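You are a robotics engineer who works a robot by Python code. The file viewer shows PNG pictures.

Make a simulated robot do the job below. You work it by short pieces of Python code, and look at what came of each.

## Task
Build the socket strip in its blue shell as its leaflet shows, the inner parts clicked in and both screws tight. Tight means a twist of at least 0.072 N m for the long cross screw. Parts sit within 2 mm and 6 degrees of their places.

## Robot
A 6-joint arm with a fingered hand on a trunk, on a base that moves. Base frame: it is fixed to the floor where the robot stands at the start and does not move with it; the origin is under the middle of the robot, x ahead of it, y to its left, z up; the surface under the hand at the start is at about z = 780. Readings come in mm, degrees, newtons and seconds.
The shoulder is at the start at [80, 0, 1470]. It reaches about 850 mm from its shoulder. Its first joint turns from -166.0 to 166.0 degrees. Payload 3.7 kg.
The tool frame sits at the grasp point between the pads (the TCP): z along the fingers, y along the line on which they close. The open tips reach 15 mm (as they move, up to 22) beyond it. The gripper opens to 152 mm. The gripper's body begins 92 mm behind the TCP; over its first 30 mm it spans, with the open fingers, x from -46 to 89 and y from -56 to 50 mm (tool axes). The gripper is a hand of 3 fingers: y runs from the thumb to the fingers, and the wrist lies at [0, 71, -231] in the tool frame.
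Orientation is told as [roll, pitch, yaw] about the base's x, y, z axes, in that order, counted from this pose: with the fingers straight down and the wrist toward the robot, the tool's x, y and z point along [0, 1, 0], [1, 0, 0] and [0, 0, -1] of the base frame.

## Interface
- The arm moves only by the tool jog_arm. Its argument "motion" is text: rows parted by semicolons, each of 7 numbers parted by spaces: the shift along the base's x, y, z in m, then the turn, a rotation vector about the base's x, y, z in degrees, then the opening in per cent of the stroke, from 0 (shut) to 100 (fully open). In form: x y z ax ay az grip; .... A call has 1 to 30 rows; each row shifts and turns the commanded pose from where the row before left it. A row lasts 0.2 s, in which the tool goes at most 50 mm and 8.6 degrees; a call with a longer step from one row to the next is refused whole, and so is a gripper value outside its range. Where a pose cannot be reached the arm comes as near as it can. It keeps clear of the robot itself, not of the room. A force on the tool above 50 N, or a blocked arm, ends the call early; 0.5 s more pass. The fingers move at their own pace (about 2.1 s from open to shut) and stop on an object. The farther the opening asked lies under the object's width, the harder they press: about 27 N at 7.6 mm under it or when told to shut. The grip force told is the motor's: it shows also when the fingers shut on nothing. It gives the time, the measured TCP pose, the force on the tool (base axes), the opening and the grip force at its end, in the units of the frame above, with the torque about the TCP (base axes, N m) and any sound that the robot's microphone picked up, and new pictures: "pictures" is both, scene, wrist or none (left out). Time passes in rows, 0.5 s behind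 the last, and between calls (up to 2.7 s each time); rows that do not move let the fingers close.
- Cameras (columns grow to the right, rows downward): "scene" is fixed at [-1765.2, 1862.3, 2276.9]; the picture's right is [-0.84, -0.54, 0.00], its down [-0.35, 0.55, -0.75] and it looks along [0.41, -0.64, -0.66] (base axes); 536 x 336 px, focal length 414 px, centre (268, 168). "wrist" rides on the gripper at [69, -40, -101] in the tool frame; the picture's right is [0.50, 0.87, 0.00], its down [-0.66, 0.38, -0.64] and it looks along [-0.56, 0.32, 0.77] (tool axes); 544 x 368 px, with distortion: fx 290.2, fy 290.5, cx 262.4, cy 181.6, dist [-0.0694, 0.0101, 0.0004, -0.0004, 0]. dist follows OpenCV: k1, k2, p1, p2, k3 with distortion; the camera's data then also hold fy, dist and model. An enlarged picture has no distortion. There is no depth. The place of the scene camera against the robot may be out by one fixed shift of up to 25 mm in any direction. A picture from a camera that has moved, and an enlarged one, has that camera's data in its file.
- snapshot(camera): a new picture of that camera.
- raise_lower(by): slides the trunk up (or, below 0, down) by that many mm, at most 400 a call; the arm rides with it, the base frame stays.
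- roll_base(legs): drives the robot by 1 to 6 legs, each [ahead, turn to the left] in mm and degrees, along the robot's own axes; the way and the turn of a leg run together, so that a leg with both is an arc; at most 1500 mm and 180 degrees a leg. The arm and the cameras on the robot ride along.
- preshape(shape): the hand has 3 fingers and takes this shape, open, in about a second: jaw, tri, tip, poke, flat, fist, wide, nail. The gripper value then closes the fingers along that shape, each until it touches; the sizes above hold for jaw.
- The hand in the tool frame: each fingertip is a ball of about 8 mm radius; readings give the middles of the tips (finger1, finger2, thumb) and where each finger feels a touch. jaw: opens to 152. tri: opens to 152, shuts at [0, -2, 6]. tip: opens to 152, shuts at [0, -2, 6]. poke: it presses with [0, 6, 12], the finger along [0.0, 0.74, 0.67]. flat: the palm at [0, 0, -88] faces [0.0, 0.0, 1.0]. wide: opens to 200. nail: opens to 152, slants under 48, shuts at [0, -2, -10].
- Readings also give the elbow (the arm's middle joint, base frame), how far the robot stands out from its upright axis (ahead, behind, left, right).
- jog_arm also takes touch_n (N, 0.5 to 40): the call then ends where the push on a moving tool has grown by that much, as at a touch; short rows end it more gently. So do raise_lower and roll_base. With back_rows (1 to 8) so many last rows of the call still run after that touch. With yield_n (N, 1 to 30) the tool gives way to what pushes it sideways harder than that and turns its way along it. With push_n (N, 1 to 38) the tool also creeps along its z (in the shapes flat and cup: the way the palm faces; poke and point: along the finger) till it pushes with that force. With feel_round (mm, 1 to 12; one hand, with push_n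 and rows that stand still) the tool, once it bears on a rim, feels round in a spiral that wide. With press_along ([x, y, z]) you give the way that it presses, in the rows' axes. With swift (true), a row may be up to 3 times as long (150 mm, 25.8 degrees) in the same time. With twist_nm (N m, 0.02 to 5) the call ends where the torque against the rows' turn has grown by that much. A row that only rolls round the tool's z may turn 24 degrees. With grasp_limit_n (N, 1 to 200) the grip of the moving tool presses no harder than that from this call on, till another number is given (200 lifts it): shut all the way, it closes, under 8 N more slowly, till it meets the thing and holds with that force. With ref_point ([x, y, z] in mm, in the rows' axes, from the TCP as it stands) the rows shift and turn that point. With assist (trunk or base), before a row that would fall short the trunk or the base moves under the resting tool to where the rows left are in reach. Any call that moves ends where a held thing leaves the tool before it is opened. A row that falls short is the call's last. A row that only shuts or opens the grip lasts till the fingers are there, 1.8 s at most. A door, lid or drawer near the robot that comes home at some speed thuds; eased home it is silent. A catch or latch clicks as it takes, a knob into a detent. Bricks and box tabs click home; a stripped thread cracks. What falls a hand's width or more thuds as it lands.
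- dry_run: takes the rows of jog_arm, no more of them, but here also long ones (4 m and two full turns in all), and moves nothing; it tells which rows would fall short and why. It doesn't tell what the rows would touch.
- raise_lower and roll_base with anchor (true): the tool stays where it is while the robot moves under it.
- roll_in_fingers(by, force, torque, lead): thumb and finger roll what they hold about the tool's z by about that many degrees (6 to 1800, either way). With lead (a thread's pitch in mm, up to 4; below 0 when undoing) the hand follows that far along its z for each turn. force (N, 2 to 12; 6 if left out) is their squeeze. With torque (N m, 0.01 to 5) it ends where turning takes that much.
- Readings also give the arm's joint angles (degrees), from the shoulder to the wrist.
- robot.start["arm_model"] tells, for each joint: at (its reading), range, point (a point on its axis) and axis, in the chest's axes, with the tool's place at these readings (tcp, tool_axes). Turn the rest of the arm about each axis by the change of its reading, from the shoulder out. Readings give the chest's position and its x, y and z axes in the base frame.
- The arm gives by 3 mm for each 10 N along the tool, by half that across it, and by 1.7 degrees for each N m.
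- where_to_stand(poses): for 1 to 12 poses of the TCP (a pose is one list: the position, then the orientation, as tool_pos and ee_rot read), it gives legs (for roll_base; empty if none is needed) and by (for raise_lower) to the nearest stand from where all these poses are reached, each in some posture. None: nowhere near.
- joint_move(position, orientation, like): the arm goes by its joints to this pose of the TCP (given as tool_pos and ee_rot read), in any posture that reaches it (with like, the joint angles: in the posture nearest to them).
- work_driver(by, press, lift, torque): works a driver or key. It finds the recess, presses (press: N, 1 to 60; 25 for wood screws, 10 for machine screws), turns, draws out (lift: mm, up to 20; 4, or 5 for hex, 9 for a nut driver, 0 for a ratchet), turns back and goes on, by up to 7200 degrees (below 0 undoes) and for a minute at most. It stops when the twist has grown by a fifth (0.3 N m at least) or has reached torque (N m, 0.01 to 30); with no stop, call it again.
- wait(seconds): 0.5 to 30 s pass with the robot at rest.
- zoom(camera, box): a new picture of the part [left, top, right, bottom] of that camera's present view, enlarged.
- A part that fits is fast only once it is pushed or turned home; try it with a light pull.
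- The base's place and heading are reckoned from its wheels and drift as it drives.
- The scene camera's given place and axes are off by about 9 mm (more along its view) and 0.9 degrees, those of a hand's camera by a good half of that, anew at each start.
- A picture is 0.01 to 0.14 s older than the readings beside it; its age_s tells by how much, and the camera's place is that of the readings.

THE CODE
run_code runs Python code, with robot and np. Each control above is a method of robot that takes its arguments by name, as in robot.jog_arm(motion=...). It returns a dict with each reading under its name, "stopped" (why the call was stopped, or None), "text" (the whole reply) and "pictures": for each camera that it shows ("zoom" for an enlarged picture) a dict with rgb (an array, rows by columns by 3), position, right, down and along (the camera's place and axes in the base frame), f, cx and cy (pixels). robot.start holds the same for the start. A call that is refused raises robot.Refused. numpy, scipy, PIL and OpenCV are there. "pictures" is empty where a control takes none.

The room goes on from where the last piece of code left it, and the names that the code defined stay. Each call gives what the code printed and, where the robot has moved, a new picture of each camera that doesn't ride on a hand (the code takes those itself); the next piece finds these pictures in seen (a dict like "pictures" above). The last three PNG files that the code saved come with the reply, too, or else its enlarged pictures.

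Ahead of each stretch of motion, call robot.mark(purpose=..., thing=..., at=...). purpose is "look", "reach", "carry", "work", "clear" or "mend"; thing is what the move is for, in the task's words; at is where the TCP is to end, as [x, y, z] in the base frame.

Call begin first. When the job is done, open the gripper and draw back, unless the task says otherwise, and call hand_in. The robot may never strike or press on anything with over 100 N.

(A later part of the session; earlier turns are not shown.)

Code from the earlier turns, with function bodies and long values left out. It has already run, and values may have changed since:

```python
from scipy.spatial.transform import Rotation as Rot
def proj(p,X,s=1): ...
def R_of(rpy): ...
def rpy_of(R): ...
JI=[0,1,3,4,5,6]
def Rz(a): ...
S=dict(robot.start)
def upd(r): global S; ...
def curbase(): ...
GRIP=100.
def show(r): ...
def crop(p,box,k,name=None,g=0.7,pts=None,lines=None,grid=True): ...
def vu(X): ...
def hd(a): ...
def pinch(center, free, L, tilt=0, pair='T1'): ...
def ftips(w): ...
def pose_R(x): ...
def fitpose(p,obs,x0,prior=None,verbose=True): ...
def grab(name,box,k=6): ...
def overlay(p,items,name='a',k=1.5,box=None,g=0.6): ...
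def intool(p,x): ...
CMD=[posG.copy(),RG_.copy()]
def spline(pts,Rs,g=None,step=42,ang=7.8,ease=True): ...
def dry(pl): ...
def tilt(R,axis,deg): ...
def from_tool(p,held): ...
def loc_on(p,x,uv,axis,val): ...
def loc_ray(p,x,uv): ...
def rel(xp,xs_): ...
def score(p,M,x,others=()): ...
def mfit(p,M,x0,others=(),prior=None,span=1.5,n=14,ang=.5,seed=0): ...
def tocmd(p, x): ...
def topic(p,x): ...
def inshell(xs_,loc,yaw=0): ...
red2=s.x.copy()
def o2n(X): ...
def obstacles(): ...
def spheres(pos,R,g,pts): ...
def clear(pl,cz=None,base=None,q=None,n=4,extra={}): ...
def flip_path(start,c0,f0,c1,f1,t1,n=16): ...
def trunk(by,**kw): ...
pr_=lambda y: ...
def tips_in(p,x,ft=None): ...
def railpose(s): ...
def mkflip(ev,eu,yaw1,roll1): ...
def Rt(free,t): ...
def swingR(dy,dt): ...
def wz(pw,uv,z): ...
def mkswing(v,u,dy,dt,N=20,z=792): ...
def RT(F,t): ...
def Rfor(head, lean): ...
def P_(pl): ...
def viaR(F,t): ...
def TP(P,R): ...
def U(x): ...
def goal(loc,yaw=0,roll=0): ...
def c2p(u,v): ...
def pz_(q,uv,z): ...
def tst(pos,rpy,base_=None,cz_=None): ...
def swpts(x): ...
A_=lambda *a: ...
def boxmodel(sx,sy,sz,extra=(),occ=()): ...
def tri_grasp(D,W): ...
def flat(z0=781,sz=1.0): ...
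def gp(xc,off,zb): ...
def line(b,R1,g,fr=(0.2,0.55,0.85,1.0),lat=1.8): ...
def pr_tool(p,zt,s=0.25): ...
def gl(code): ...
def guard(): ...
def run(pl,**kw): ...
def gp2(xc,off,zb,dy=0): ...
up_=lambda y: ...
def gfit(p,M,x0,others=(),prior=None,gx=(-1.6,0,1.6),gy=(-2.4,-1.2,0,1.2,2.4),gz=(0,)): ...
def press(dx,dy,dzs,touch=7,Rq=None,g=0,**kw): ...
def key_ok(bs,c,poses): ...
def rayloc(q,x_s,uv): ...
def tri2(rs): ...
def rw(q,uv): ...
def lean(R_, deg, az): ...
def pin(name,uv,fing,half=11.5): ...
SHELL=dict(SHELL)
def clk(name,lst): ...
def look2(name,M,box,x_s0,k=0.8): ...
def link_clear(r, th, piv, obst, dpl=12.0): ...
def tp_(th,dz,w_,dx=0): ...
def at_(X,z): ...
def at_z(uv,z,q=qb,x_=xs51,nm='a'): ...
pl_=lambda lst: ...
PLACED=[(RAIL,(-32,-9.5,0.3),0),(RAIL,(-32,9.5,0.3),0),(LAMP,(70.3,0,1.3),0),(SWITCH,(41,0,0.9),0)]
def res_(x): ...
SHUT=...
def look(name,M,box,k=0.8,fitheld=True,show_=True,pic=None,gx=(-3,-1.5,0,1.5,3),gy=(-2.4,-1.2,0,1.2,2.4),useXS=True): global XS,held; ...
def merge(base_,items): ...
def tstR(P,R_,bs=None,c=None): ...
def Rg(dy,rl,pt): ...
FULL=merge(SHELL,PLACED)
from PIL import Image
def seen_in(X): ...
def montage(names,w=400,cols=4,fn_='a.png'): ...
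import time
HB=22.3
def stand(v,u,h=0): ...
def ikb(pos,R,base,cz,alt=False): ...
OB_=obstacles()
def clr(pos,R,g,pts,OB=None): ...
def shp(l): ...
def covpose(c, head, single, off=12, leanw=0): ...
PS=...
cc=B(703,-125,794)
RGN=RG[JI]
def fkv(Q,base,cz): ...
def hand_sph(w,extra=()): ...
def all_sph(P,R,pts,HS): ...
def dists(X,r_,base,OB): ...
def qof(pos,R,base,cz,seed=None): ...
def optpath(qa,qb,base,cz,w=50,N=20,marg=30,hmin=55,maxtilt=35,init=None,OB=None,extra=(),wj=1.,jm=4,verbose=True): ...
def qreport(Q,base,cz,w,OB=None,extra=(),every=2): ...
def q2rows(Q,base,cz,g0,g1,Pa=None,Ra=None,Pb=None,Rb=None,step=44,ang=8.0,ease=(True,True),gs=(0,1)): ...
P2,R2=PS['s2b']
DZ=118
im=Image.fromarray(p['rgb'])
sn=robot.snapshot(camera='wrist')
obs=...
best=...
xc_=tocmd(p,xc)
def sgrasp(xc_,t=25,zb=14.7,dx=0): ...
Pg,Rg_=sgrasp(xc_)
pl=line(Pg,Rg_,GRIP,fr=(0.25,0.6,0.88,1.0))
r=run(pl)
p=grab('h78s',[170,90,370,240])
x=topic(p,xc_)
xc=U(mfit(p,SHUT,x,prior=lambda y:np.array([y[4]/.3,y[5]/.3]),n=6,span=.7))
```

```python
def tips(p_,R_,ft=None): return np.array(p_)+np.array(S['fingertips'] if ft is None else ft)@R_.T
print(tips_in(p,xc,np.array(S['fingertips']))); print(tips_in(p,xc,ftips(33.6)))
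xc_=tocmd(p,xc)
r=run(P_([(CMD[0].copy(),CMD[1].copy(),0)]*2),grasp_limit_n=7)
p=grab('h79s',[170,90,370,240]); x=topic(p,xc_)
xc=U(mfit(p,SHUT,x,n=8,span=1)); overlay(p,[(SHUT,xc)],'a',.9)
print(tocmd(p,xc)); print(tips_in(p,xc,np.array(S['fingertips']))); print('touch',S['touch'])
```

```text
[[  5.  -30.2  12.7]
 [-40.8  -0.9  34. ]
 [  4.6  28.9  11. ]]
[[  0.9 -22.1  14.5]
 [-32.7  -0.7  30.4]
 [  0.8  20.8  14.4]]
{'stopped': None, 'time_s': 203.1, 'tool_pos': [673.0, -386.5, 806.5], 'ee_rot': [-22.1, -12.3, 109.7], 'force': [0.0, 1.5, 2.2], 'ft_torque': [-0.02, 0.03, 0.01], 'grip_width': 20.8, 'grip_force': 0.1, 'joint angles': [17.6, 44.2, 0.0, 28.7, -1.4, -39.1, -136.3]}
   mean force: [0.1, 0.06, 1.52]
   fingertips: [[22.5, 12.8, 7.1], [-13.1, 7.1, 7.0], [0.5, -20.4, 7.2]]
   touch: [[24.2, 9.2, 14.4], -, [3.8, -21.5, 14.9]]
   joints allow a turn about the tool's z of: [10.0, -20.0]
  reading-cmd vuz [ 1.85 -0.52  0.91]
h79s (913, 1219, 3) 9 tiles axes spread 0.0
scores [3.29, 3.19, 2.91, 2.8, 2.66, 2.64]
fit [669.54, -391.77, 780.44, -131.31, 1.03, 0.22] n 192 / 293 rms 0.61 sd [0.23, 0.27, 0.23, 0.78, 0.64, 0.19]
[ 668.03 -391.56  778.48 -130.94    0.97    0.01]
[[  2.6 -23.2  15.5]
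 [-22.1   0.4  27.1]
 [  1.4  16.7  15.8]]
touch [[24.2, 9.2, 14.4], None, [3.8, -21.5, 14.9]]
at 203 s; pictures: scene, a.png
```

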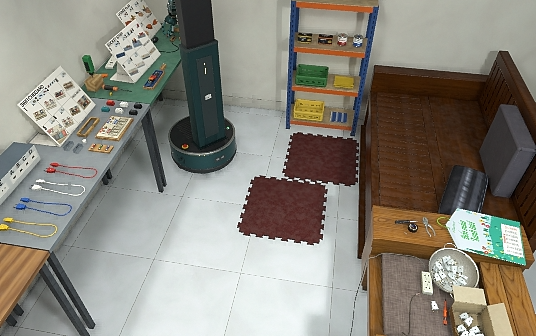

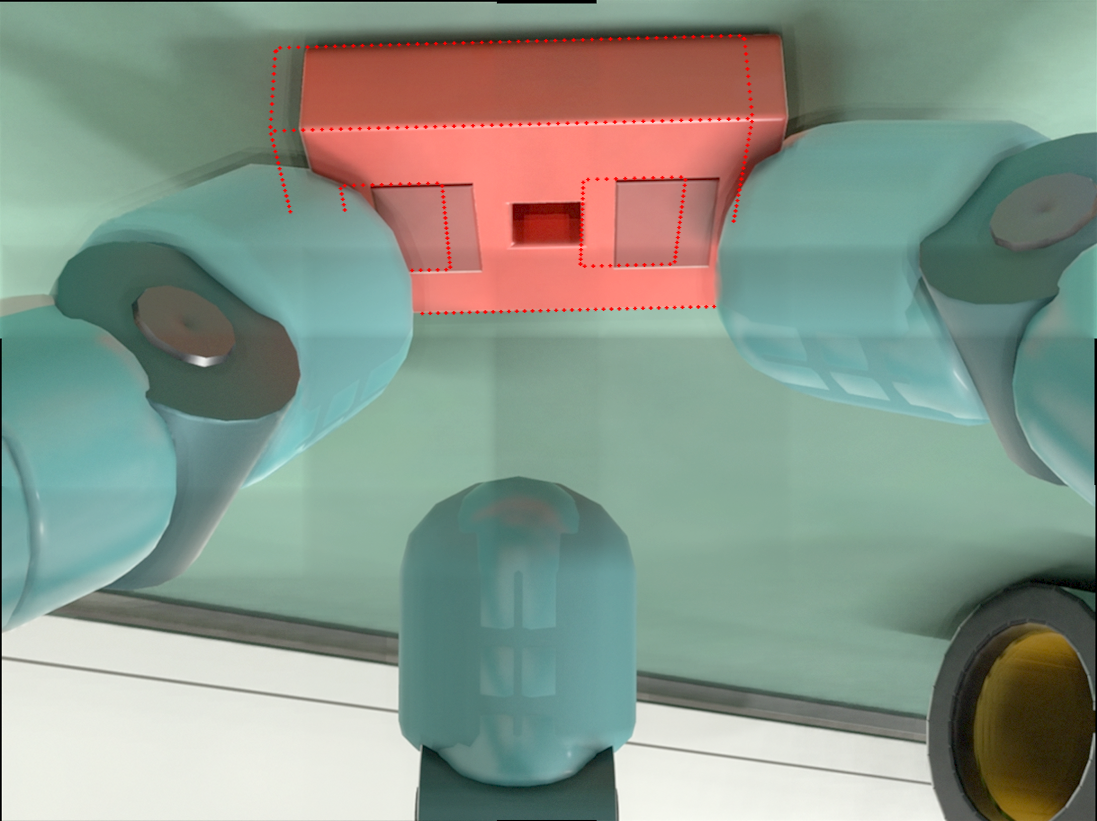

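```python
x=xc.copy(); x[:3]+=pose_R(xc)@A_(0,-2.4,0)
xc=U(mfit(p,SHUT,x,n=8,span=.6)); overlay(p,[(SHUT,xc)],'a',.9)
def tinfo(p,xc):
    print('tips',tips_in(p,xc,np.array(S['fingertips'])).tolist()); print('touch',[None if t is None else tips_in(p,xc,np.array([t]))[0].tolist() for t in S['touch']])
print(tocmd(p,xc)); tinfo(p,xc)
```

```text
scores [4.5, 4.5, 4.5, 4.5, 4.5, 4.48]
fit [666.7, -390.79, 781.21, -129.97, -0.06, -0.23] n 276 / 292 rms 0.62 sd [0.11, 0.13, 0.11, 0.3, 0.28, 0.15]
[ 665.19 -390.59  779.25 -129.6    -0.13   -0.44]
tips [[1.1, -20.7, 14.3], [-23.0, 3.2, 26.5], [0.8, 19.1, 15.4]]
touch [[1.1, -18.4, 6.3], None, [0.5, 18.4, 6.9]]
at 203 s; pictures: a.png
```

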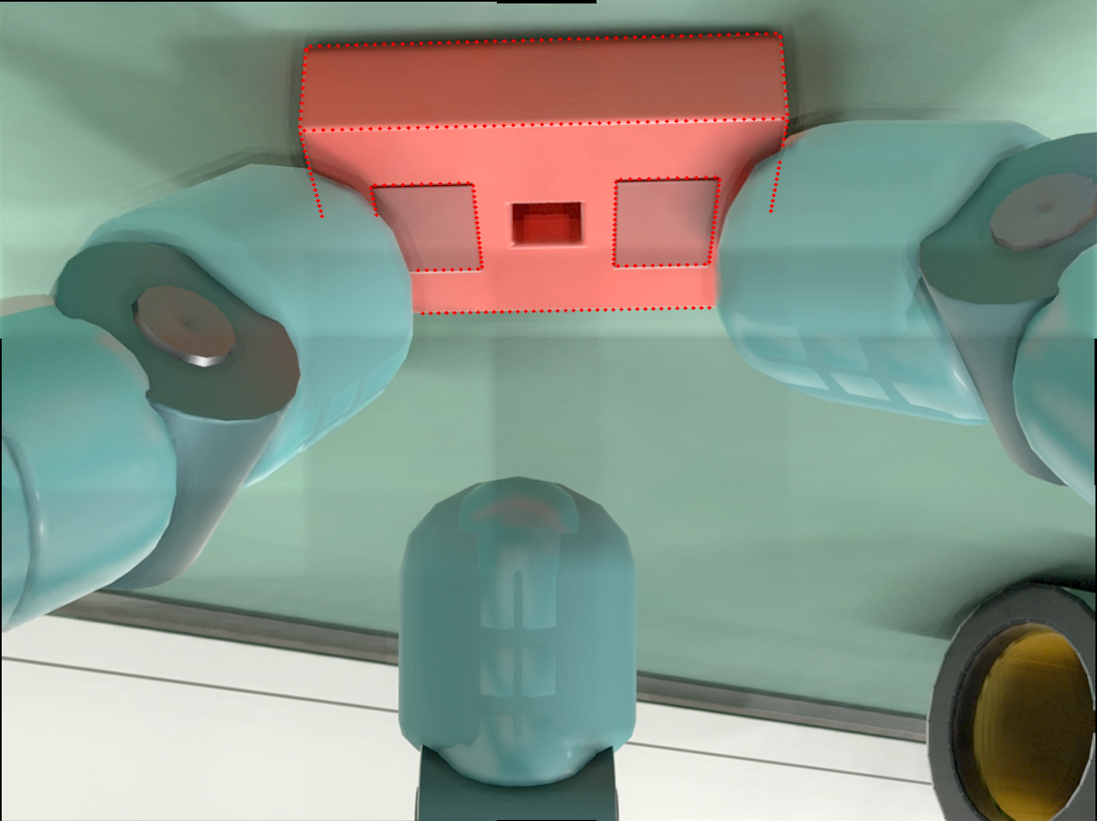

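```python
xc_=tocmd(p,xc)
r=upd(robot.wait(seconds=1.5)); show(r)
p=grab('h80s',[170,90,370,240]); x=topic(p,xc_)
xc=U(mfit(p,SHUT,x,n=8,span=1)); overlay(p,[(SHUT,xc)],'a',.9)
print(tocmd(p,xc)); tinfo(p,xc)
```

```text
{'stopped': None, 'time_s': 204.6, 'tool_pos': [672.9, -386.5, 806.1], 'ee_rot': [-22.1, -12.4, 109.7], 'force': [0.1, 0.5, 3.4], 'ft_torque': [0.02, 0.06, 0.01], 'grip_width': 19.9, 'grip_force': 7.1, 'joint angles': [17.6, 44.3, 0.0, 28.6, -1.3, -39.1, -136.3]}
   mean force: [-0.39, 0.34, 2.83]
   fingertips: [[22.9, 12.4, 5.9], [1.7, -0.8, 0.1], [-0.1, -19.5, 6.6]]
   touch: [[24.2, 9.6, 14.6], -, [5.7, -21.4, 15.0]]
h80s (913, 1219, 3) 9 tiles axes spread 0.0
scores [4.01, 4.0, 3.95, 3.93, 3.91, 3.89]
fit [666.75, -391.37, 781.68, -130.79, 0.1, -0.47] n 274 / 289 rms 0.73 sd [0.11, 0.13, 0.11, 0.3, 0.28, 0.15]
[ 665.32 -391.24  780.03 -130.43    0.08   -0.69]
tips [[2.1, -21.0, 14.5], [-5.2, 1.3, 24.7], [-0.5, 18.2, 15.5]]
touch [[0.7, -19.2, 5.5], None, [1.2, 16.9, 5.3]]
at 205 s; pictures: scene, a.png
```

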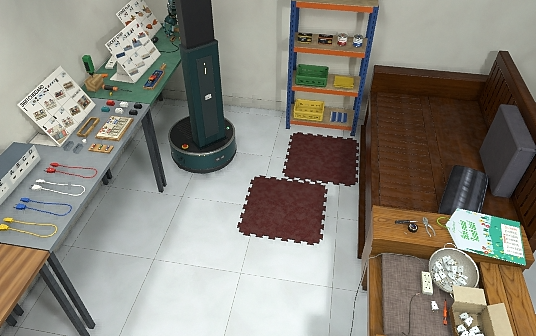

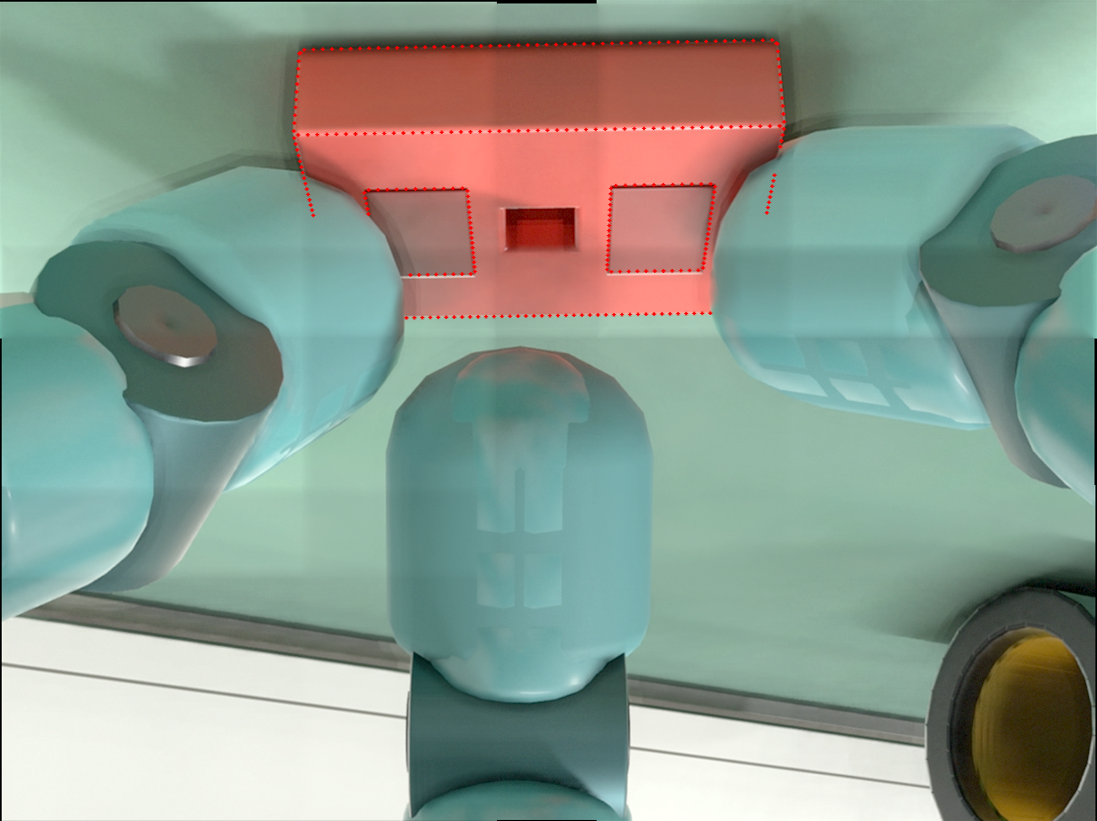

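```python
held=intool(p,xc); h0_=held
robot.mark(purpose='carry',thing='shutter 2',at=PS['p2b'][0].round().tolist())
c0=CMD[0].copy(); r=run(P_([(c0+A_(0,0,dz),CMD[1].copy(),0) for dz in (2,7,15,23)]))
def heldfit(name,box=[170,90,370,240],k=.9,M=None,span=1):
    global held
    M=M or SHUT; p=grab(name,box); x=from_tool(p,held); xc=U(mfit(p,M,x,n=8,span=span)); overlay(p,[(M,xc)],'a',k); h=intool(p,xc)
    print('moved in hand',(pose_R(xc).T@R_of(p['rpy'])@(h[0]-held[0])).round(2),'rot',np.degrees(Rot.from_matrix(held[1].T@h[1]).as_rotvec()).round(2)); held=h; tinfo(p,xc); return p,xc
p,xc=heldfit('h81s')
```

```text
{'stopped': None, 'time_s': 205.9, 'tool_pos': [673.5, -385.7, 828.7], 'ee_rot': [-22.1, -12.4, 109.7], 'force': [0.1, 0.7, 0.2], 'ft_torque': [-0.03, -0.01, -0.01], 'grip_width': 19.9, 'grip_force': 7.6, 'joint angles': [17.5, 40.4, 0.0, 41.7, -1.2, -48.3, -136.5]}
   fingertips: [[23.2, 12.5, 7.1], [1.7, -0.8, 0.1], [-0.1, -19.5, 6.6]]
   touch: [[23.8, 9.2, 14.8], -, [5.5, -21.6, 15.4]]
   joints allow a turn about the tool's z of: [30.0, -20.0]
  reading-cmd vuz [2.62 0.03 0.11]
h81s (913, 1219, 3) 9 tiles axes spread 0.0
scores [4.63, 4.61, 4.61, 4.61, 4.61, 4.61]
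fit [665.89, -389.07, 803.29, -130.7, 0.01, -0.74] n 276 / 289 rms 0.49 sd [0.11, 0.12, 0.11, 0.3, 0.27, 0.13]
moved in hand [-0.23 -0.02 -0.23] rot [-0.03 -0.13  0.08]
tips [[2.0, -21.3, 13.5], [-4.9, 1.3, 25.0], [-0.2, 18.2, 15.7]]
touch [[0.7, -18.7, 5.6], None, [1.3, 17.2, 5.2]]
at 206 s; pictures: scene, a.png
```

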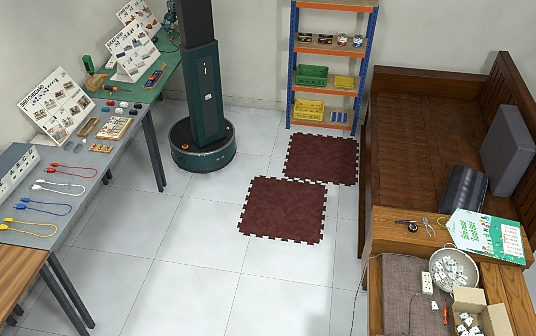

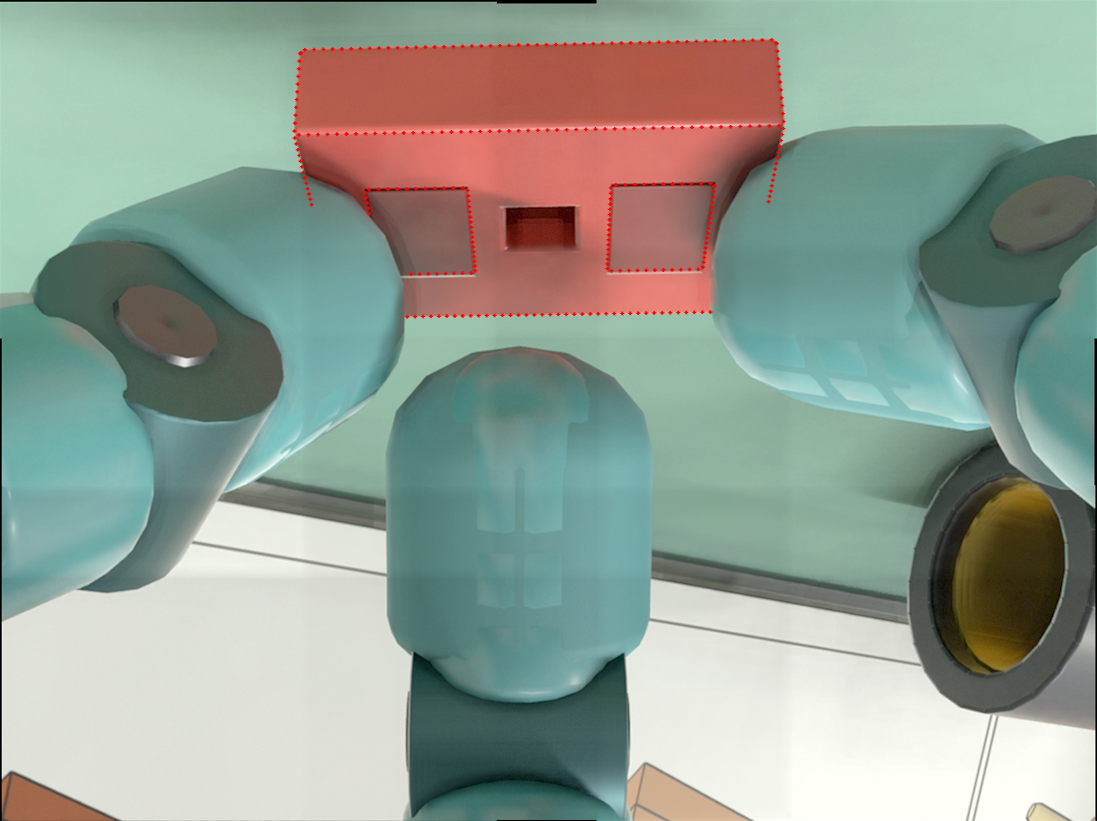

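```python
b0,cz1=curbase(); XS=np.array([259.8,176.9,793.6,113.45,0,0])
Pg,Rg_=goal((-32,0,48),180); print(Pg,rpy_of(Rg_))
qa_=qof(CMD[0],CMD[1],b0,cz1,S['joint angles']); qb_=qof(Pg,Rg_,b0,cz1); print(qa_.round(),qb_.round())
Q=optpath(qa_,qb_,b0,cz1,w=25,hmin=62)
pl=q2rows(Q,b0,cz1,0,0,step=36,ang=6.5); pl[0]=(CMD[0].copy(),CMD[1].copy(),GRIP); print(len(pl)); dry(pl)
```

```text
[271.3  154.18 867.49] [-22.69 -12.65 173.97]
[  18.   40.   43.   -1.  -49. -137.] [-91. -21. 132. -23. -86. -96.]
cost 2472
  [474, -612, 829] [-22, -12, 110] [18, 40, 43, -1, -49, -137] {'table': (28, 'th')}
  [471, -590, 862] [-19, -9, 113] [15, 33, 64, -4, -62, -139] {'table': (61, 'f1')}
  [460, -537, 871] [-15, -7, 116] [11, 24, 82, -8, -72, -140] {}
  [442, -468, 871] [-12, -6, 119] [6, 14, 98, -11, -78, -140] {}
  [420, -392, 870] [-10, -6, 123] [-2, 4, 112, -15, -84, -140] {}
  [398, -315, 870] [-8, -6, 128] [-12, -5, 123, -18, -87, -137] {'leaf1': (29, 'f2')}
  [385, -238, 866] [-9, -8, 135] [-25, -13, 129, -20, -89, -131] {'leaf1': (42, 'th'), 'column': (44, 'elbow'), 'table': (67, 'th')}
  [372, -164, 863] [-10, -9, 144] [-40, -18, 132, -21, -89, -124] {'column': (26, 'elbow'), 'table': (63, 'th')}
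  [356, -94, 862] [-13, -11, 154] [-57, -21, 133, -21, -89, -115] {'column': (32, 'elbow'), 'table': (61, 'th')}
  [335, -27, 863] [-18, -12, 164] [-74, -22, 134, -22, -88, -106] {'table': (62, 'th')}
  [310, 40, 867] [-23, -13, 174] [-91, -21, 132, -23, -86, -96] {'table': (67, 'th')}
22
every row is in reach
at 206 s; pictures: scene
```

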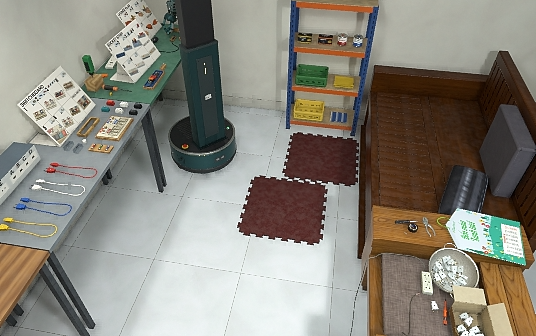

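```python
pl=q2rows(Q,b0,cz1,0,0,step=36,ang=6.5); pl[0]=(CMD[0].copy(),CMD[1].copy(),GRIP)
pl+=[goal((-32,0,z_),180)+(0,) for z_ in (39,33)]
r=run(pl)
def look3(name,M=None,box=[150,40,400,260],k=.75,F=None,gx=(-3,-1.5,0,1.5,3),gy=(-2.4,-1.2,0,1.2,2.4),gz=(0,)):
    global XS,held
    M=M or SHUT; F=F or FULL; p=grab(name,box); xh=U(mfit(p,M,from_tool(p,held),n=5,span=.6)); h=intool(p,xh)
    print('moved in hand',(pose_R(xh).T@R_of(p['rpy'])@(h[0]-held[0])).round(2),'rot',np.degrees(Rot.from_matrix(held[1].T@h[1]).as_rotvec()).round(2)); held=h
    x_s=gfit(p,F,topic(p,np.array(XS)),others=[(M,xh)],prior=lambda y: np.array([y[4]/0.15,y[5]/0.3]),gx=gx,gy=gy,gz=gz)
    o=rel(xh,x_s); XS=tocmd(p,x_s); print('XS',np.round(XS,2).tolist()); XS[4:]=0; overlay(p,[(M,xh),(F,x_s)],'a',k); return p,xh,x_s,o
p,xh,x_s,o=look3('h82s')
```

```text
{'stopped': None, 'time_s': 210.9, 'tool_pos': [272.3, 154.1, 851.8], 'ee_rot': [-22.5, -12.5, 173.3], 'force': [0.6, 0.9, -1.0], 'ft_torque': [-0.02, -0.04, 0.0], 'grip_width': 19.9, 'grip_force': 6.5, 'joint angles': [-90.4, -22.0, 0.0, 129.1, -23.5, -82.5, -94.6]}
   fingertips: [[23.4, 12.6, 6.8], [1.7, -0.8, 0.1], [-0.1, -19.5, 6.6]]
   touch: [[24.5, 7.8, 15.6], -, [4.7, -21.6, 14.5]]
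   joints allow a turn about the tool's z of: [40.0, -50.0]
  reading-cmd vuz [ 0.9  -0.46 -0.69]
h82s (1357, 1552, 3) 12 tiles axes spread 0.0
scores [4.66, 4.66, 4.66, 4.61, 4.61]
fit [272.38, 147.45, 826.1, -66.83, 0.61, 0.66] n 263 / 269 rms 0.63 sd [0.09, 0.15, 0.12, 0.3, 0.28, 0.15]
moved in hand [-0.26  0.06  0.05] rot [0.39 0.79 0.37]
scores [2.37, 2.27, 2.11, 2.04, 1.95, 1.89, 1.88, 1.82]
fit [261.02, 175.38, 793.67, 113.18, -0.01, -0.05] n 920 / 1141 rms 0.86 sd [0.04, 0.08, 0.05, 0.02, 0.08, 0.04]
part in shell: xyz [-30.12, 0.55, 32.46] rot xyz [0.6, 0.61, 179.98]
XS [260.67, 175.62, 794.28, 113.84, 0.2, -0.18]
at 211 s; pictures: scene, a.png
```

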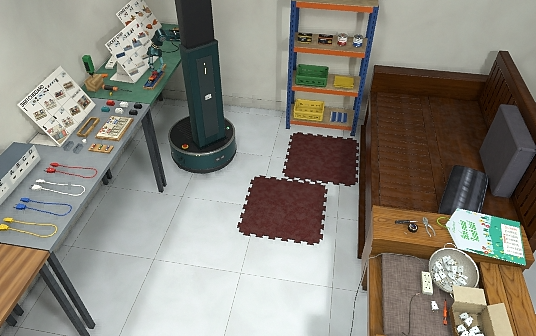

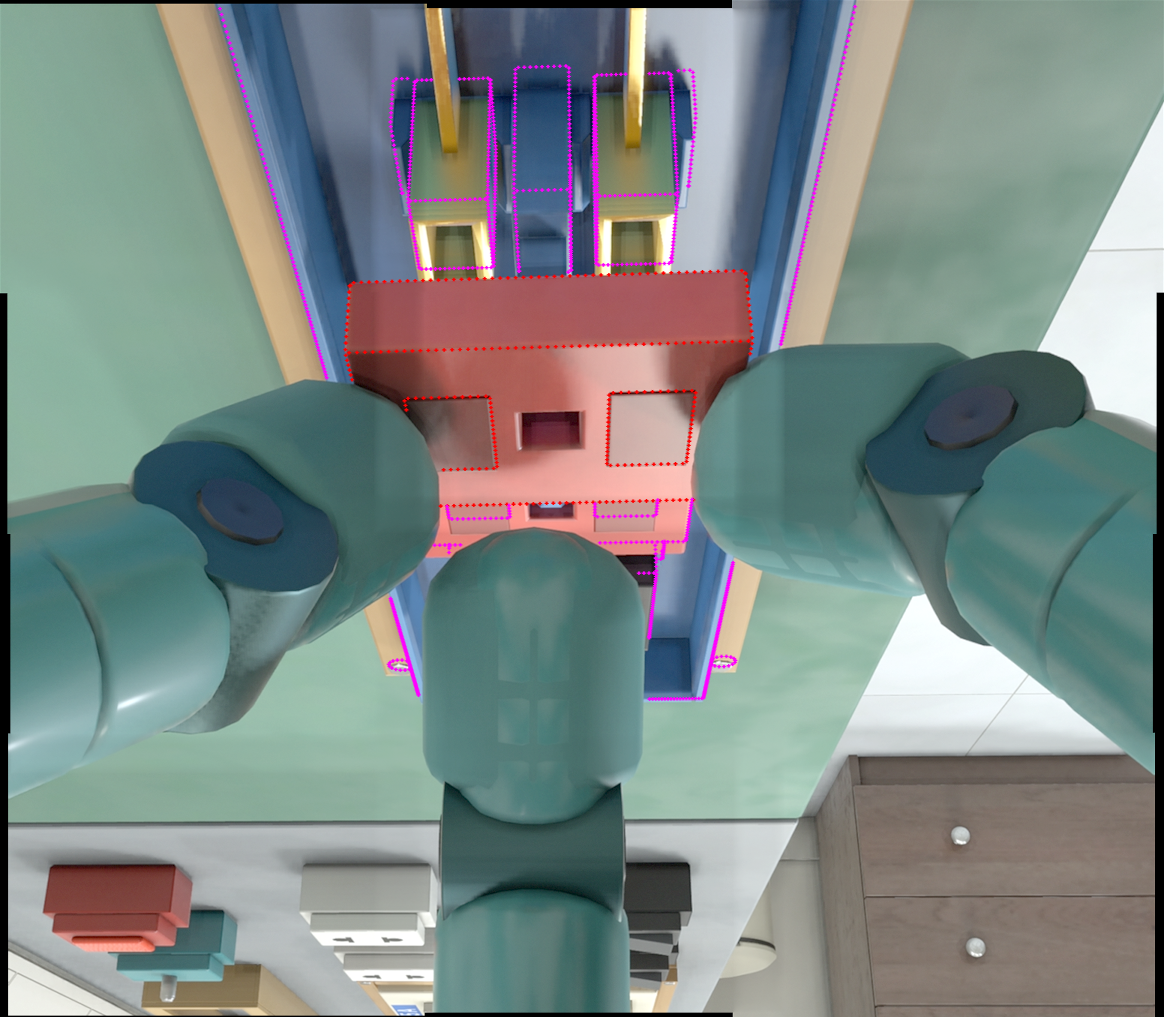

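```python
p,xh,x_s,o=look3('h83s',box=[170,0,380,200],gx=(-1.5,0,1.5,3,4.5,6),gy=(-1,0,1),gz=(-1.5,0,1.5),k=.85)
```

```text
h83s (1244, 1327, 3) 12 tiles axes spread 0.0
scores [4.66, 4.66, 4.66, 4.66, 4.66]
fit [272.39, 147.45, 826.1, -66.87, 0.66, 0.64] n 267 / 270 rms 0.55 sd [0.09, 0.15, 0.12, 0.3, 0.27, 0.15]
moved in hand [ 0.    0.01 -0.01] rot [ 0.05 -0.02 -0.03]
scores [3.71, 3.54, 3.44, 3.37, 3.31, 3.17, 3.01, 2.9]
fit [260.24, 177.36, 794.14, 113.27, 0.13, 0.13] n 1462 / 1526 rms 0.85 sd [0.02, 0.04, 0.04, 0.01, 0.06, 0.03]
part in shell: xyz [-32.34, 0.73, 31.88] rot xyz [0.79, 0.77, 179.87]
XS [259.87, 177.58, 794.76, 113.93, 0.35, 0.0]
at 211 s; pictures: a.png
```

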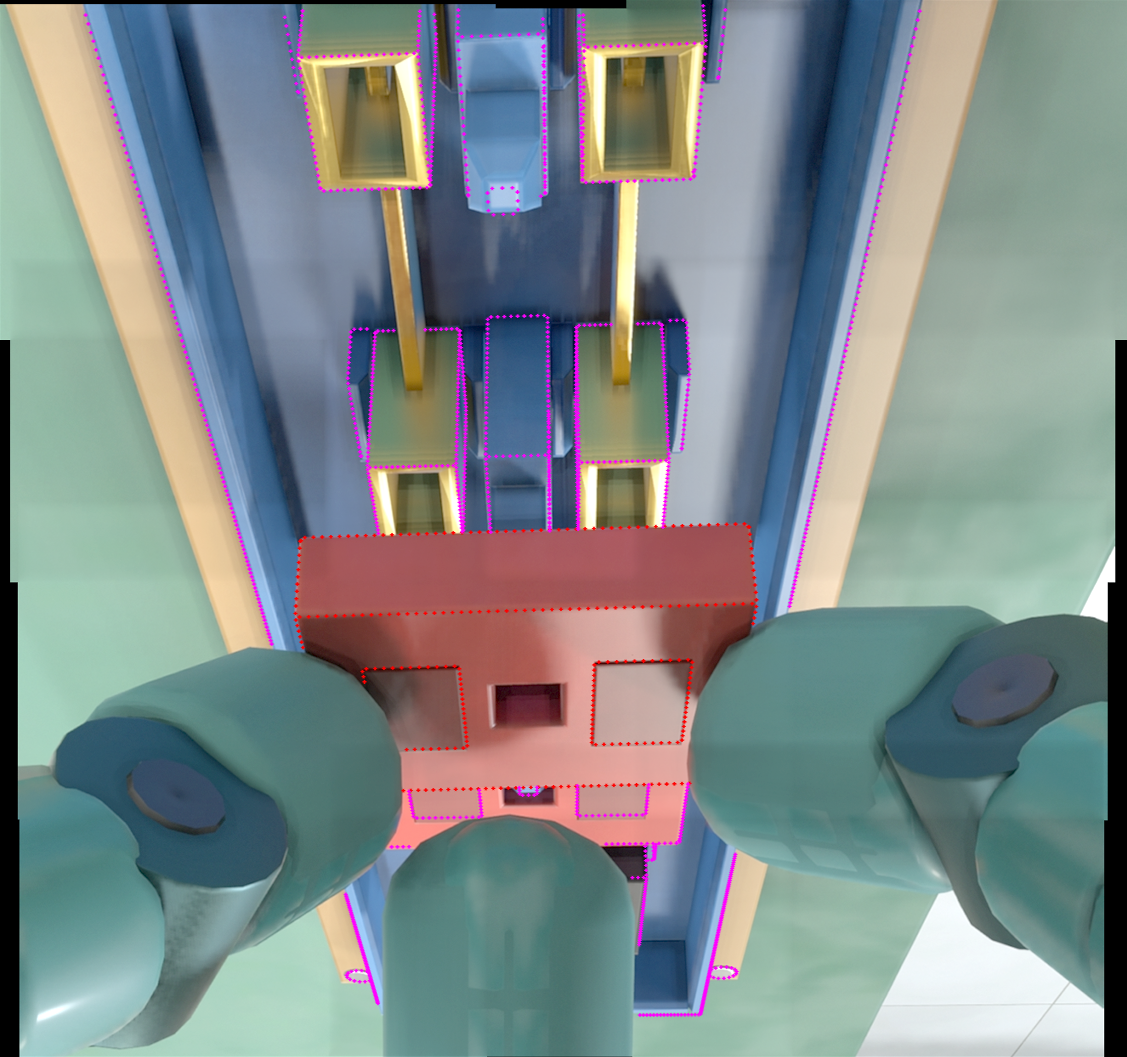

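```python
robot.mark(purpose='work',thing='shutter 2',at=(CMD[0]-A_(0,0,15)).round().tolist())
r=press(0.3,-0.6,(2,4.5,7,9,11,12.5,14,15.3,16.5,17.5,18.5),touch=8)
p,xh,x_s,o=look3('h84s',box=[170,0,380,200],gx=(-1.5,0,1.5),gy=(-1,0,1),gz=(-1.5,0,1.5),k=.85)
```

```text
{'stopped': None, 'time_s': 213.3, 'tool_pos': [272.6, 154.9, 836.5], 'ee_rot': [-22.6, -12.5, 173.4], 'force': [-0.4, -1.2, 7.7], 'ft_torque': [-0.07, 0.06, 0.03], 'grip_width': 20.4, 'grip_force': 7.0, 'joint angles': [-90.4, -22.1, 0.0, 125.9, -23.7, -79.4, -93.2]}
   fingertips: [[23.4, 12.6, 6.8], [1.7, -0.8, 0.1], [-0.1, -19.5, 6.6]]
   touch: [[24.1, 8.0, 14.2], -, [4.8, -21.4, 14.9]]
   joints allow a turn about the tool's z of: [50.0, -50.0]
   heard: snap
  reading-cmd vuz [ 0.89 -0.15  2.51]
h84s (1244, 1327, 3) 12 tiles axes spread 0.0
scores [4.88, 4.86, 4.86, 4.86, 4.86]
fit [273.49, 147.33, 811.73, -66.59, -0.24, -0.54] n 262 / 269 rms 0.58 sd [0.08, 0.15, 0.11, 0.29, 0.26, 0.14]
moved in hand [0.21 0.12 0.18] rot [-0.89 -1.2   0.13]
scores [2.61, 1.96, 1.9, 1.84, 1.65, 1.58, 1.56, 1.44]
fit [260.84, 176.66, 794.56, 113.4, 0.07, 0.34] n 1254 / 1413 rms 0.97 sd [0.02, 0.04, 0.04, 0.01, 0.06, 0.03]
part in shell: xyz [-32.04, 0.06, 16.97] rot xyz [-0.17, -0.21, -179.99]
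XS [260.14, 177.39, 791.22, 113.92, 0.27, 0.23]
at 213 s; pictures: scene, a.png
```

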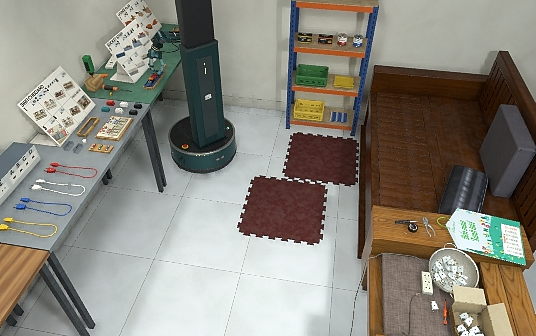

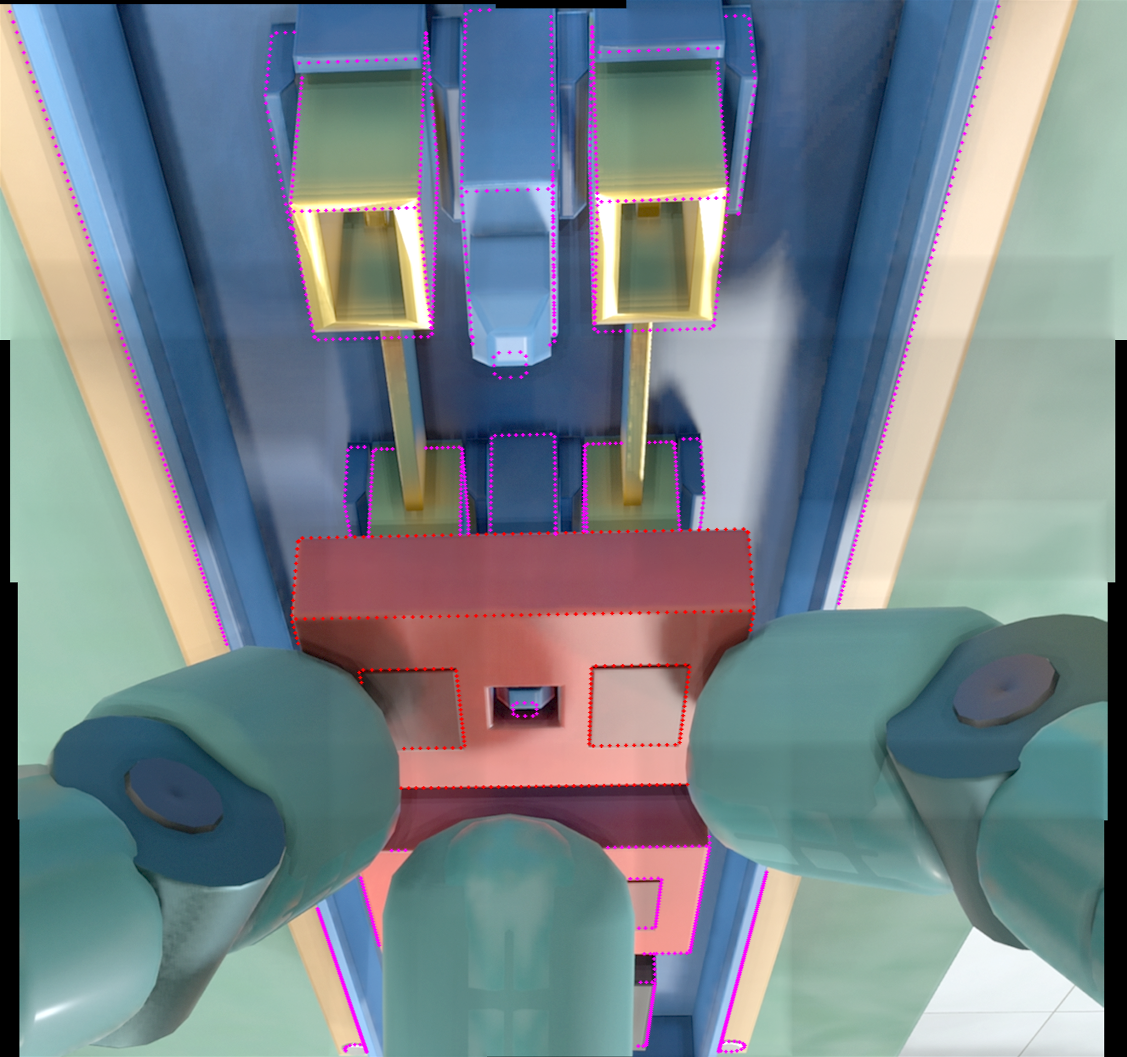

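```python
PLACED.append((SHUT,(-32,0,17.0),0)); PLACED[4]=(SHUT,(6,0,17.05),0); FULL=merge(SHELL,PLACED); XS[2]=794.0
bA=stand(265,-290,0)
q_now=qof(CMD[0]+[0,0,15],CMD[1],b0,cz1,S['joint angles'])
P3,R3=PS['s3']; q3h=qof(P3+[0,0,45],R3,bA,1478); print(q_now.round(),q3h.round())
t0=time.time()
for init in ([np.array([-55,10,120,-20,-105,-40.]),np.array([-25,15,105,-20,-110,0.])],[np.array([-40,-25,125,-20,-100,-40.]),np.array([20,-15,110,0,-110,20.]),np.array([15,5,80,0,-110,30.])]):
    Qx=optpath(q_now,q3h,bA,1478,w=50,hmin=70,init=init,maxtilt=50,marg=30); print(time.time()-t0)
```

```text
[-91. -22. 129. -23. -82. -95.] [ -11.   11.   70.  -17. -111.   10.]
cost 6313
  [343, -32, 967] [-23, -13, -144] [-91, -22, 129, -23, -82, -95] {}
  [416, -22, 1016] [-29, -16, -168] [-76, -20, 137, -25, -90, -85] {}
  [490, -22, 1063] [-36, -22, 170] [-63, -16, 142, -24, -98, -75] {}
  [560, -33, 1094] [-39, -31, 148] [-51, -11, 143, -22, -105, -62] {'leaf1': (29, 'th')}
  [616, -54, 1084] [-32, -41, 123] [-40, -7, 137, -16, -110, -48] {'leaf1': (34, 'thk')}
  [658, -78, 1056] [-16, -49, 90] [-30, -4, 129, -5, -111, -29] {'leaf1': (29, 'thm')}
  [687, -100, 1037] [12, -50, 47] [-20, -2, 123, 11, -111, -9] {'leaf1': (29, 'thb'), 'wall': (39, 'f2')}
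  [705, -128, 1009] [29, -38, 16] [-12, 0, 114, 24, -111, 9] {'leaf1': (29, 'palm'), 'wall': (29, 'f2')}
  [711, -180, 945] [21, -26, 9] [-7, 4, 101, 22, -112, 16] {'leaf1': (27, 'palm'), 'wall': (26, 'f1')}
  [705, -253, 891] [-3, -24, 20] [-8, 6, 89, 1, -111, 13] {'leaf1': (39, 'palm'), 'leaf2': (39, 'f2m'), 'wall': (33, 'f1')}
  [682, -308, 852] [-22, -12, 32] [-11, 11, 70, -17, -111, 10] {'leaf1': (30, 'fore4'), 'leaf2': (21, 'f2m'), 'wall': (26, 'wrist'), 'table': (48, 'th')}
12.079668998718262
cost 6434
  [343, -32, 967] [-23, -13, -144] [-91, -22, 129, -23, -82, -95] {}
  [416, -14, 1017] [-29, -16, -168] [-76, -19, 136, -24, -91, -85] {}
  [491, -5, 1064] [-35, -23, 170] [-64, -13, 140, -23, -99, -75] {}
  [561, -6, 1095] [-38, -33, 150] [-53, -7, 140, -20, -106, -62] {'leaf1': (29, 'th')}
  [616, -18, 1083] [-30, -42, 125] [-43, -3, 133, -14, -110, -47] {'leaf1': (34, 'thk')}
  [657, -33, 1053] [-12, -50, 93] [-35, 0, 124, -3, -111, -28] {'leaf1': (30, 'thm')}
  [684, -50, 1033] [14, -49, 53] [-27, 2, 117, 12, -111, -8] {'leaf1': (29, 'thb'), 'wall': (39, 'f2k')}
  [701, -78, 1008] [29, -37, 22] [-19, 4, 110, 25, -111, 10] {'leaf1': (30, 'thb'), 'wall': (29, 'f2')}
  [710, -130, 960] [24, -25, 9] [-13, 5, 101, 26, -112, 21] {'leaf1': (28, 'palm'), 'wall': (27, 'f1')}
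  [708, -208, 907] [2, -26, 18] [-13, 6, 92, 6, -111, 18] {'leaf1': (33, 'palm'), 'wall': (29, 'f1')}
  [682, -308, 852] [-22, -12, 32] [-11, 11, 70, -17, -111, 10] {'leaf1': (30, 'fore4'), 'leaf2': (21, 'f2m'), 'wall': (26, 'wrist'), 'table': (48, 'th')}
22.798529863357544
at 213 s; pictures: none, as the robot has not moved
```

```python
def mq(q): q=q[JI]; return min(np.min(q-RGN[:,0]),np.min(RGN[:,1]-q),q[2]-14)
def evalpose(P,R,b_,cz_t,w,dzs=(0,30)):
    m=1e9;c=(1e9,)
    for dz in dzs:
        q,e,pts=ikb(P+[0,0,dz],R,b_,cz_t); m=min(m,mq(q)-e); 
        nm,X,r_=all_sph((P+[0,0,dz])[None],R[None],pts[None],hand_sph(w)); Dd=dists(X,r_,b_,OB_)
        for k in('leaf1','leaf2','column'):
            if Dd[k].min()<c[0]: c=(int(Dd[k].min()),nm[Dd[k].argmin()],k)
    return int(m),c[0]
CV={}
for s_,h_ in [('f2',30.6),('f1',30.6),('th',30.6),('f1',210.6),('th',210.6)]:
    for lw in (4,10):
        P,R=covpose(cc,h_,s_,leanw=lw); Rp=Rz(-7.3)@R; Pp=shp([0,0,23])+Rz(-7.3)@(P-cc); CV[(s_,h_,lw)]=(P,R,Pp,Rp); print(s_,h_,lw,clr(P,R,58,None),vu(P+R@A_(0,71,-231)).round())
PS['p3b']=pinch(shp([-70,0,32]),113.3,27,25,'T1')
for st in [(265,-330,0),(265,-290,0),(265,-240,0),(265,-180,0),(230,-240,0),(230,-180,0),(230,-120,0)]:
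    b_=stand(*st); print(st,{n:evalpose(*PS[n],b_,1478,50) for n in('s3','p3','p3b')})
    print('     ',{k:(evalpose(v[0],v[1],b_,1478,88),evalpose(v[2],v[3],b_,1478,88)[0]) for k,v in CV.items() if k[0]!='th'})
```

```text
f2 30.6 4 (2, 'f2k', 'wall') [ 701.  -63. 1033.]
f2 30.6 10 (5, 'f2k', 'wall') [ 676.  -67. 1034.]
f1 30.6 4 (-1, 'wrist', 'wall') [ 719. -185. 1033.]
f1 30.6 10 (5, 'f1k', 'wall') [ 694. -188. 1034.]
th 30.6 4 (-19, 'wrist', 'leaf1') [ 605. -139. 1025.]
th 30.6 10 (-34, 'wrist', 'leaf1') [ 581. -143. 1015.]
f1 210.6 4 (2, 'thk', 'wall') [ 655.  -70. 1028.]
f1 210.6 10 (4, 'wrist', 'leaf1') [ 631.  -73. 1021.]
th 210.6 4 (-44, 'wrist', 'wall') [ 769. -115. 1035.]
th 210.6 10 (-26, 'wrist', 'wall') [ 743. -119. 1040.]
(265, -330, 0) {'s3': (7, 18), 'p3': (26, 81), 'p3b': (18, 46)}
      {('f2', 30.6, 4): ((-16, 47), -11), ('f2', 30.6, 10): ((-5, 32), -12), ('f1', 30.6, 4): ((18, 48), 26), ('f1', 30.6, 10): ((32, 24), 20), ('f1', 210.6, 4): ((8, 12), -15), ('f1', 210.6, 10): ((20, -14), -20)}
(265, -290, 0) {'s3': (7, 14), 'p3': (23, 81), 'p3b': (16, 37)}
      {('f2', 30.6, 4): ((-5, 49), 5), ('f2', 30.6, 10): ((16, 20), 6), ('f1', 30.6, 4): ((26, 38), 25), ('f1', 30.6, 10): ((29, 19), 18), ('f1', 210.6, 4): ((27, 2), 2), ('f1', 210.6, 10): ((33, -18), -2)}
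(265, -240, 0) {'s3': (9, 12), 'p3': (21, 81), 'p3b': (14, 20)}
      {('f2', 30.6, 4): ((14, 33), -2), ('f2', 30.6, 10): ((16, 9), 0), ('f1', 30.6, 4): ((21, 31), 23), ('f1', 30.6, 10): ((24, 15), 15), ('f1', 210.6, 4): ((38, -5), -15), ('f1', 210.6, 10): ((43, -23), -16)}
(265, -180, 0) {'s3': (13, 12), 'p3': (21, 78), 'p3b': (11, -3)}
      {('f2', 30.6, 4): ((16, 22), -11), ('f2', 30.6, 10): ((18, 2), -8), ('f1', 30.6, 4): ((16, 29), 21), ('f1', 30.6, 10): ((18, 13), 10), ('f1', 210.6, 4): ((46, -9), -29), ('f1', 210.6, 10): ((50, -27), -34)}
(230, -240, 0) {'s3': (13, 20), 'p3': (18, 81), 'p3b': (20, 47)}
      {('f2', 30.6, 4): ((-8, 44), -8), ('f2', 30.6, 10): ((15, 20), -4), ('f1', 30.6, 4): ((0, 50), 33), ('f1', 30.6, 10): ((26, 23), 25), ('f1', 210.6, 4): ((25, 1), -11), ('f1', 210.6, 10): ((32, -21), -13)}
(230, -180, 0) {'s3': (16, 20), 'p3': (16, 76), 'p3b': (18, 31)}
      {('f2', 30.6, 4): ((11, 36), -18), ('f2', 30.6, 10): ((22, 9), -14), ('f1', 30.6, 4): ((10, 48), 34), ('f1', 30.6, 10): ((21, 21), 24), ('f1', 210.6, 4): ((35, -4), -23), ('f1', 210.6, 10): ((40, -26), -27)}
(230, -120, 0) {'s3': (21, 25), 'p3': (15, 56), 'p3b': (13, 31)}
      {('f2', 30.6, 4): ((22, 26), -19), ('f2', 30.6, 10): ((25, 4), -14), ('f1', 30.6, 4): ((-1, 50), 37), ('f1', 30.6, 10): ((18, 23), 21), ('f1', 210.6, 4): ((40, -7), -25), ('f1', 210.6, 10): ((45, -28), -31)}
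at 213 s; pictures: none, as the robot has not moved
```

```python
def arc(b,L,t,s=1):
    a=np.radians(t*s);ch=L*s*(np.sinc(a/2/np.pi));h=b[2]+t*s/2;return (b[0]+ch*np.cos(np.radians(h)),b[1]+ch*np.sin(np.radians(h)),b[2]+t*s)
LEG=(172,42.2); bA=arc(b0,*LEG); print(vu(A_(bA[0],bA[1],0)),bA[2]-HB)
print({n:evalpose(*PS[n],bA,1478,50) for n in('s3','p3','p3b')},{k:(evalpose(v[0],v[1],bA,1478,88),evalpose(v[2],v[3],bA,1478,88)) for k,v in CV.items() if k[:2]==('f1',30.6)})
for s_ in (0,.33,.66,1): qreport(np.array([q_now]),arc(b0,*LEG,s_),1478,50)
q3h=qof(P3+[0,0,45],R3,bA,1478); print(q3h.round())
Qin=optpath(q_now,q3h,bA,1478,w=50,hmin=70,init=[np.array([-55,10,120,-20,-105,-40.]),np.array([-25,15,105,-20,-110,0.])],maxtilt=50,marg=32)
Qin2=optpath(q_now,q3h,bA,1478,w=50,hmin=70,init=[np.array([-40,-25,130,-20,-100,-60.]),np.array([20,-25,125,0,-105,-30.]),np.array([55,-5,100,0,-105,0.]),np.array([40,20,80,0,-105,0.])],maxtilt=50,marg=32)
```

```text
[ 236.02 -159.12    0.  ] -0.031707893698669665
{'s3': (17, 19), 'p3': (16, 70), 'p3b': (16, 25)} {('f1', 30.6, 4): ((15, 45), (32, 75)), ('f1', 30.6, 10): ((19, 19), (21, 72))}
  [310, 40, 967] [-23, -13, 174] [-91, -22, 129, -23, -82, -95] {}
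  [316, 59, 967] [-23, -13, -172] [-91, -22, 129, -23, -82, -95] {}
  [318, 79, 967] [-23, -13, -158] [-91, -22, 129, -23, -82, -95] {}
  [314, 99, 967] [-23, -13, -144] [-91, -22, 129, -23, -82, -95] {}
[   9.   17.   62.  -26. -101.   -8.]
cost 7043
  [314, 99, 967] [-23, -13, -144] [-91, -22, 129, -23, -82, -95] {}
  [399, 96, 1011] [-27, -10, -166] [-78, -22, 136, -29, -89, -88] {}
  [481, 81, 1054] [-34, -10, 172] [-65, -19, 141, -34, -95, -81] {}
  [557, 47, 1086] [-40, -14, 150] [-52, -15, 143, -37, -99, -73] {'leaf1': (30, 'th')}
  [614, -15, 1092] [-42, -20, 128] [-36, -12, 142, -35, -104, -64] {'leaf1': (32, 'f1')}
  [656, -91, 1089] [-40, -28, 104] [-20, -9, 140, -31, -107, -54] {}
  [687, -170, 1084] [-38, -35, 80] [-6, -5, 135, -27, -110, -42] {'leaf1': (42, 'cam'), 'wall': (44, 'f2')}
  [707, -242, 1080] [-34, -43, 56] [4, -1, 129, -23, -111, -26] {'leaf1': (31, 'cam'), 'wall': (32, 'f2')}
  [711, -280, 1043] [-30, -43, 34] [5, 2, 118, -24, -112, -7] {'leaf1': (27, 'cam'), 'leaf2': (37, 'f2'), 'wall': (27, 'f1')}
  [709, -276, 945] [-29, -24, 35] [2, 9, 91, -28, -111, -6] {'leaf1': (29, 'palm'), 'leaf2': (33, 'f2k'), 'wall': (31, 'f1')}
  [682, -308, 852] [-22, -12, 32] [9, 17, 62, -26, -101, -8] {'leaf1': (33, 'fore4'), 'leaf2': (21, 'f2m'), 'wall': (26, 'wrist'), 'table': (48, 'th')}
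cost 9515
  [314, 99, 967] [-23, -13, -144] [-91, -22, 129, -23, -82, -95] {}
  [396, 38, 984] [-14, -21, -168] [-59, -21, 134, -15, -96, -107] {'column': (34, 'elbow')}
  [458, -36, 1005] [-8, -26, 167] [-25, -18, 138, -9, -107, -119] {'leaf1': (40, 'thm'), 'column': (15, 'elbow')}
  [491, -125, 1024] [-9, -28, 143] [8, -17, 141, -5, -111, -126] {'leaf1': (32, 'thk'), 'column': (16, 'elbow')}
  [509, -215, 1043] [-14, -27, 120] [35, -15, 143, -3, -111, -126] {'leaf1': (34, 'f2'), 'column': (38, 'elbow')}
  [540, -291, 1069] [-22, -26, 97] [46, -9, 143, -5, -111, -111] {'leaf1': (32, 'th')}
  [599, -319, 1087] [-30, -31, 78] [39, -6, 141, -10, -111, -83] {'leaf1': (40, 'f1')}
  [666, -313, 1090] [-33, -40, 60] [24, -2, 134, -16, -111, -50] {}
  [710, -292, 1063] [-31, -44, 40] [10, 1, 123, -22, -112, -18] {'leaf1': (30, 'cam'), 'wall': (30, 'f1')}
  [710, -275, 961] [-29, -28, 35] [2, 7, 97, -27, -112, -6] {'leaf1': (27, 'palm'), 'leaf2': (31, 'f2k'), 'wall': (29, 'f1')}
  [682, -308, 852] [-22, -12, 32] [9, 17, 62, -26, -101, -8] {'leaf1': (33, 'fore4'), 'leaf2': (21, 'f2m'), 'wall': (26, 'wrist'), 'table': (48, 'th')}
at 213 s; pictures: none, as the robot has not moved
```

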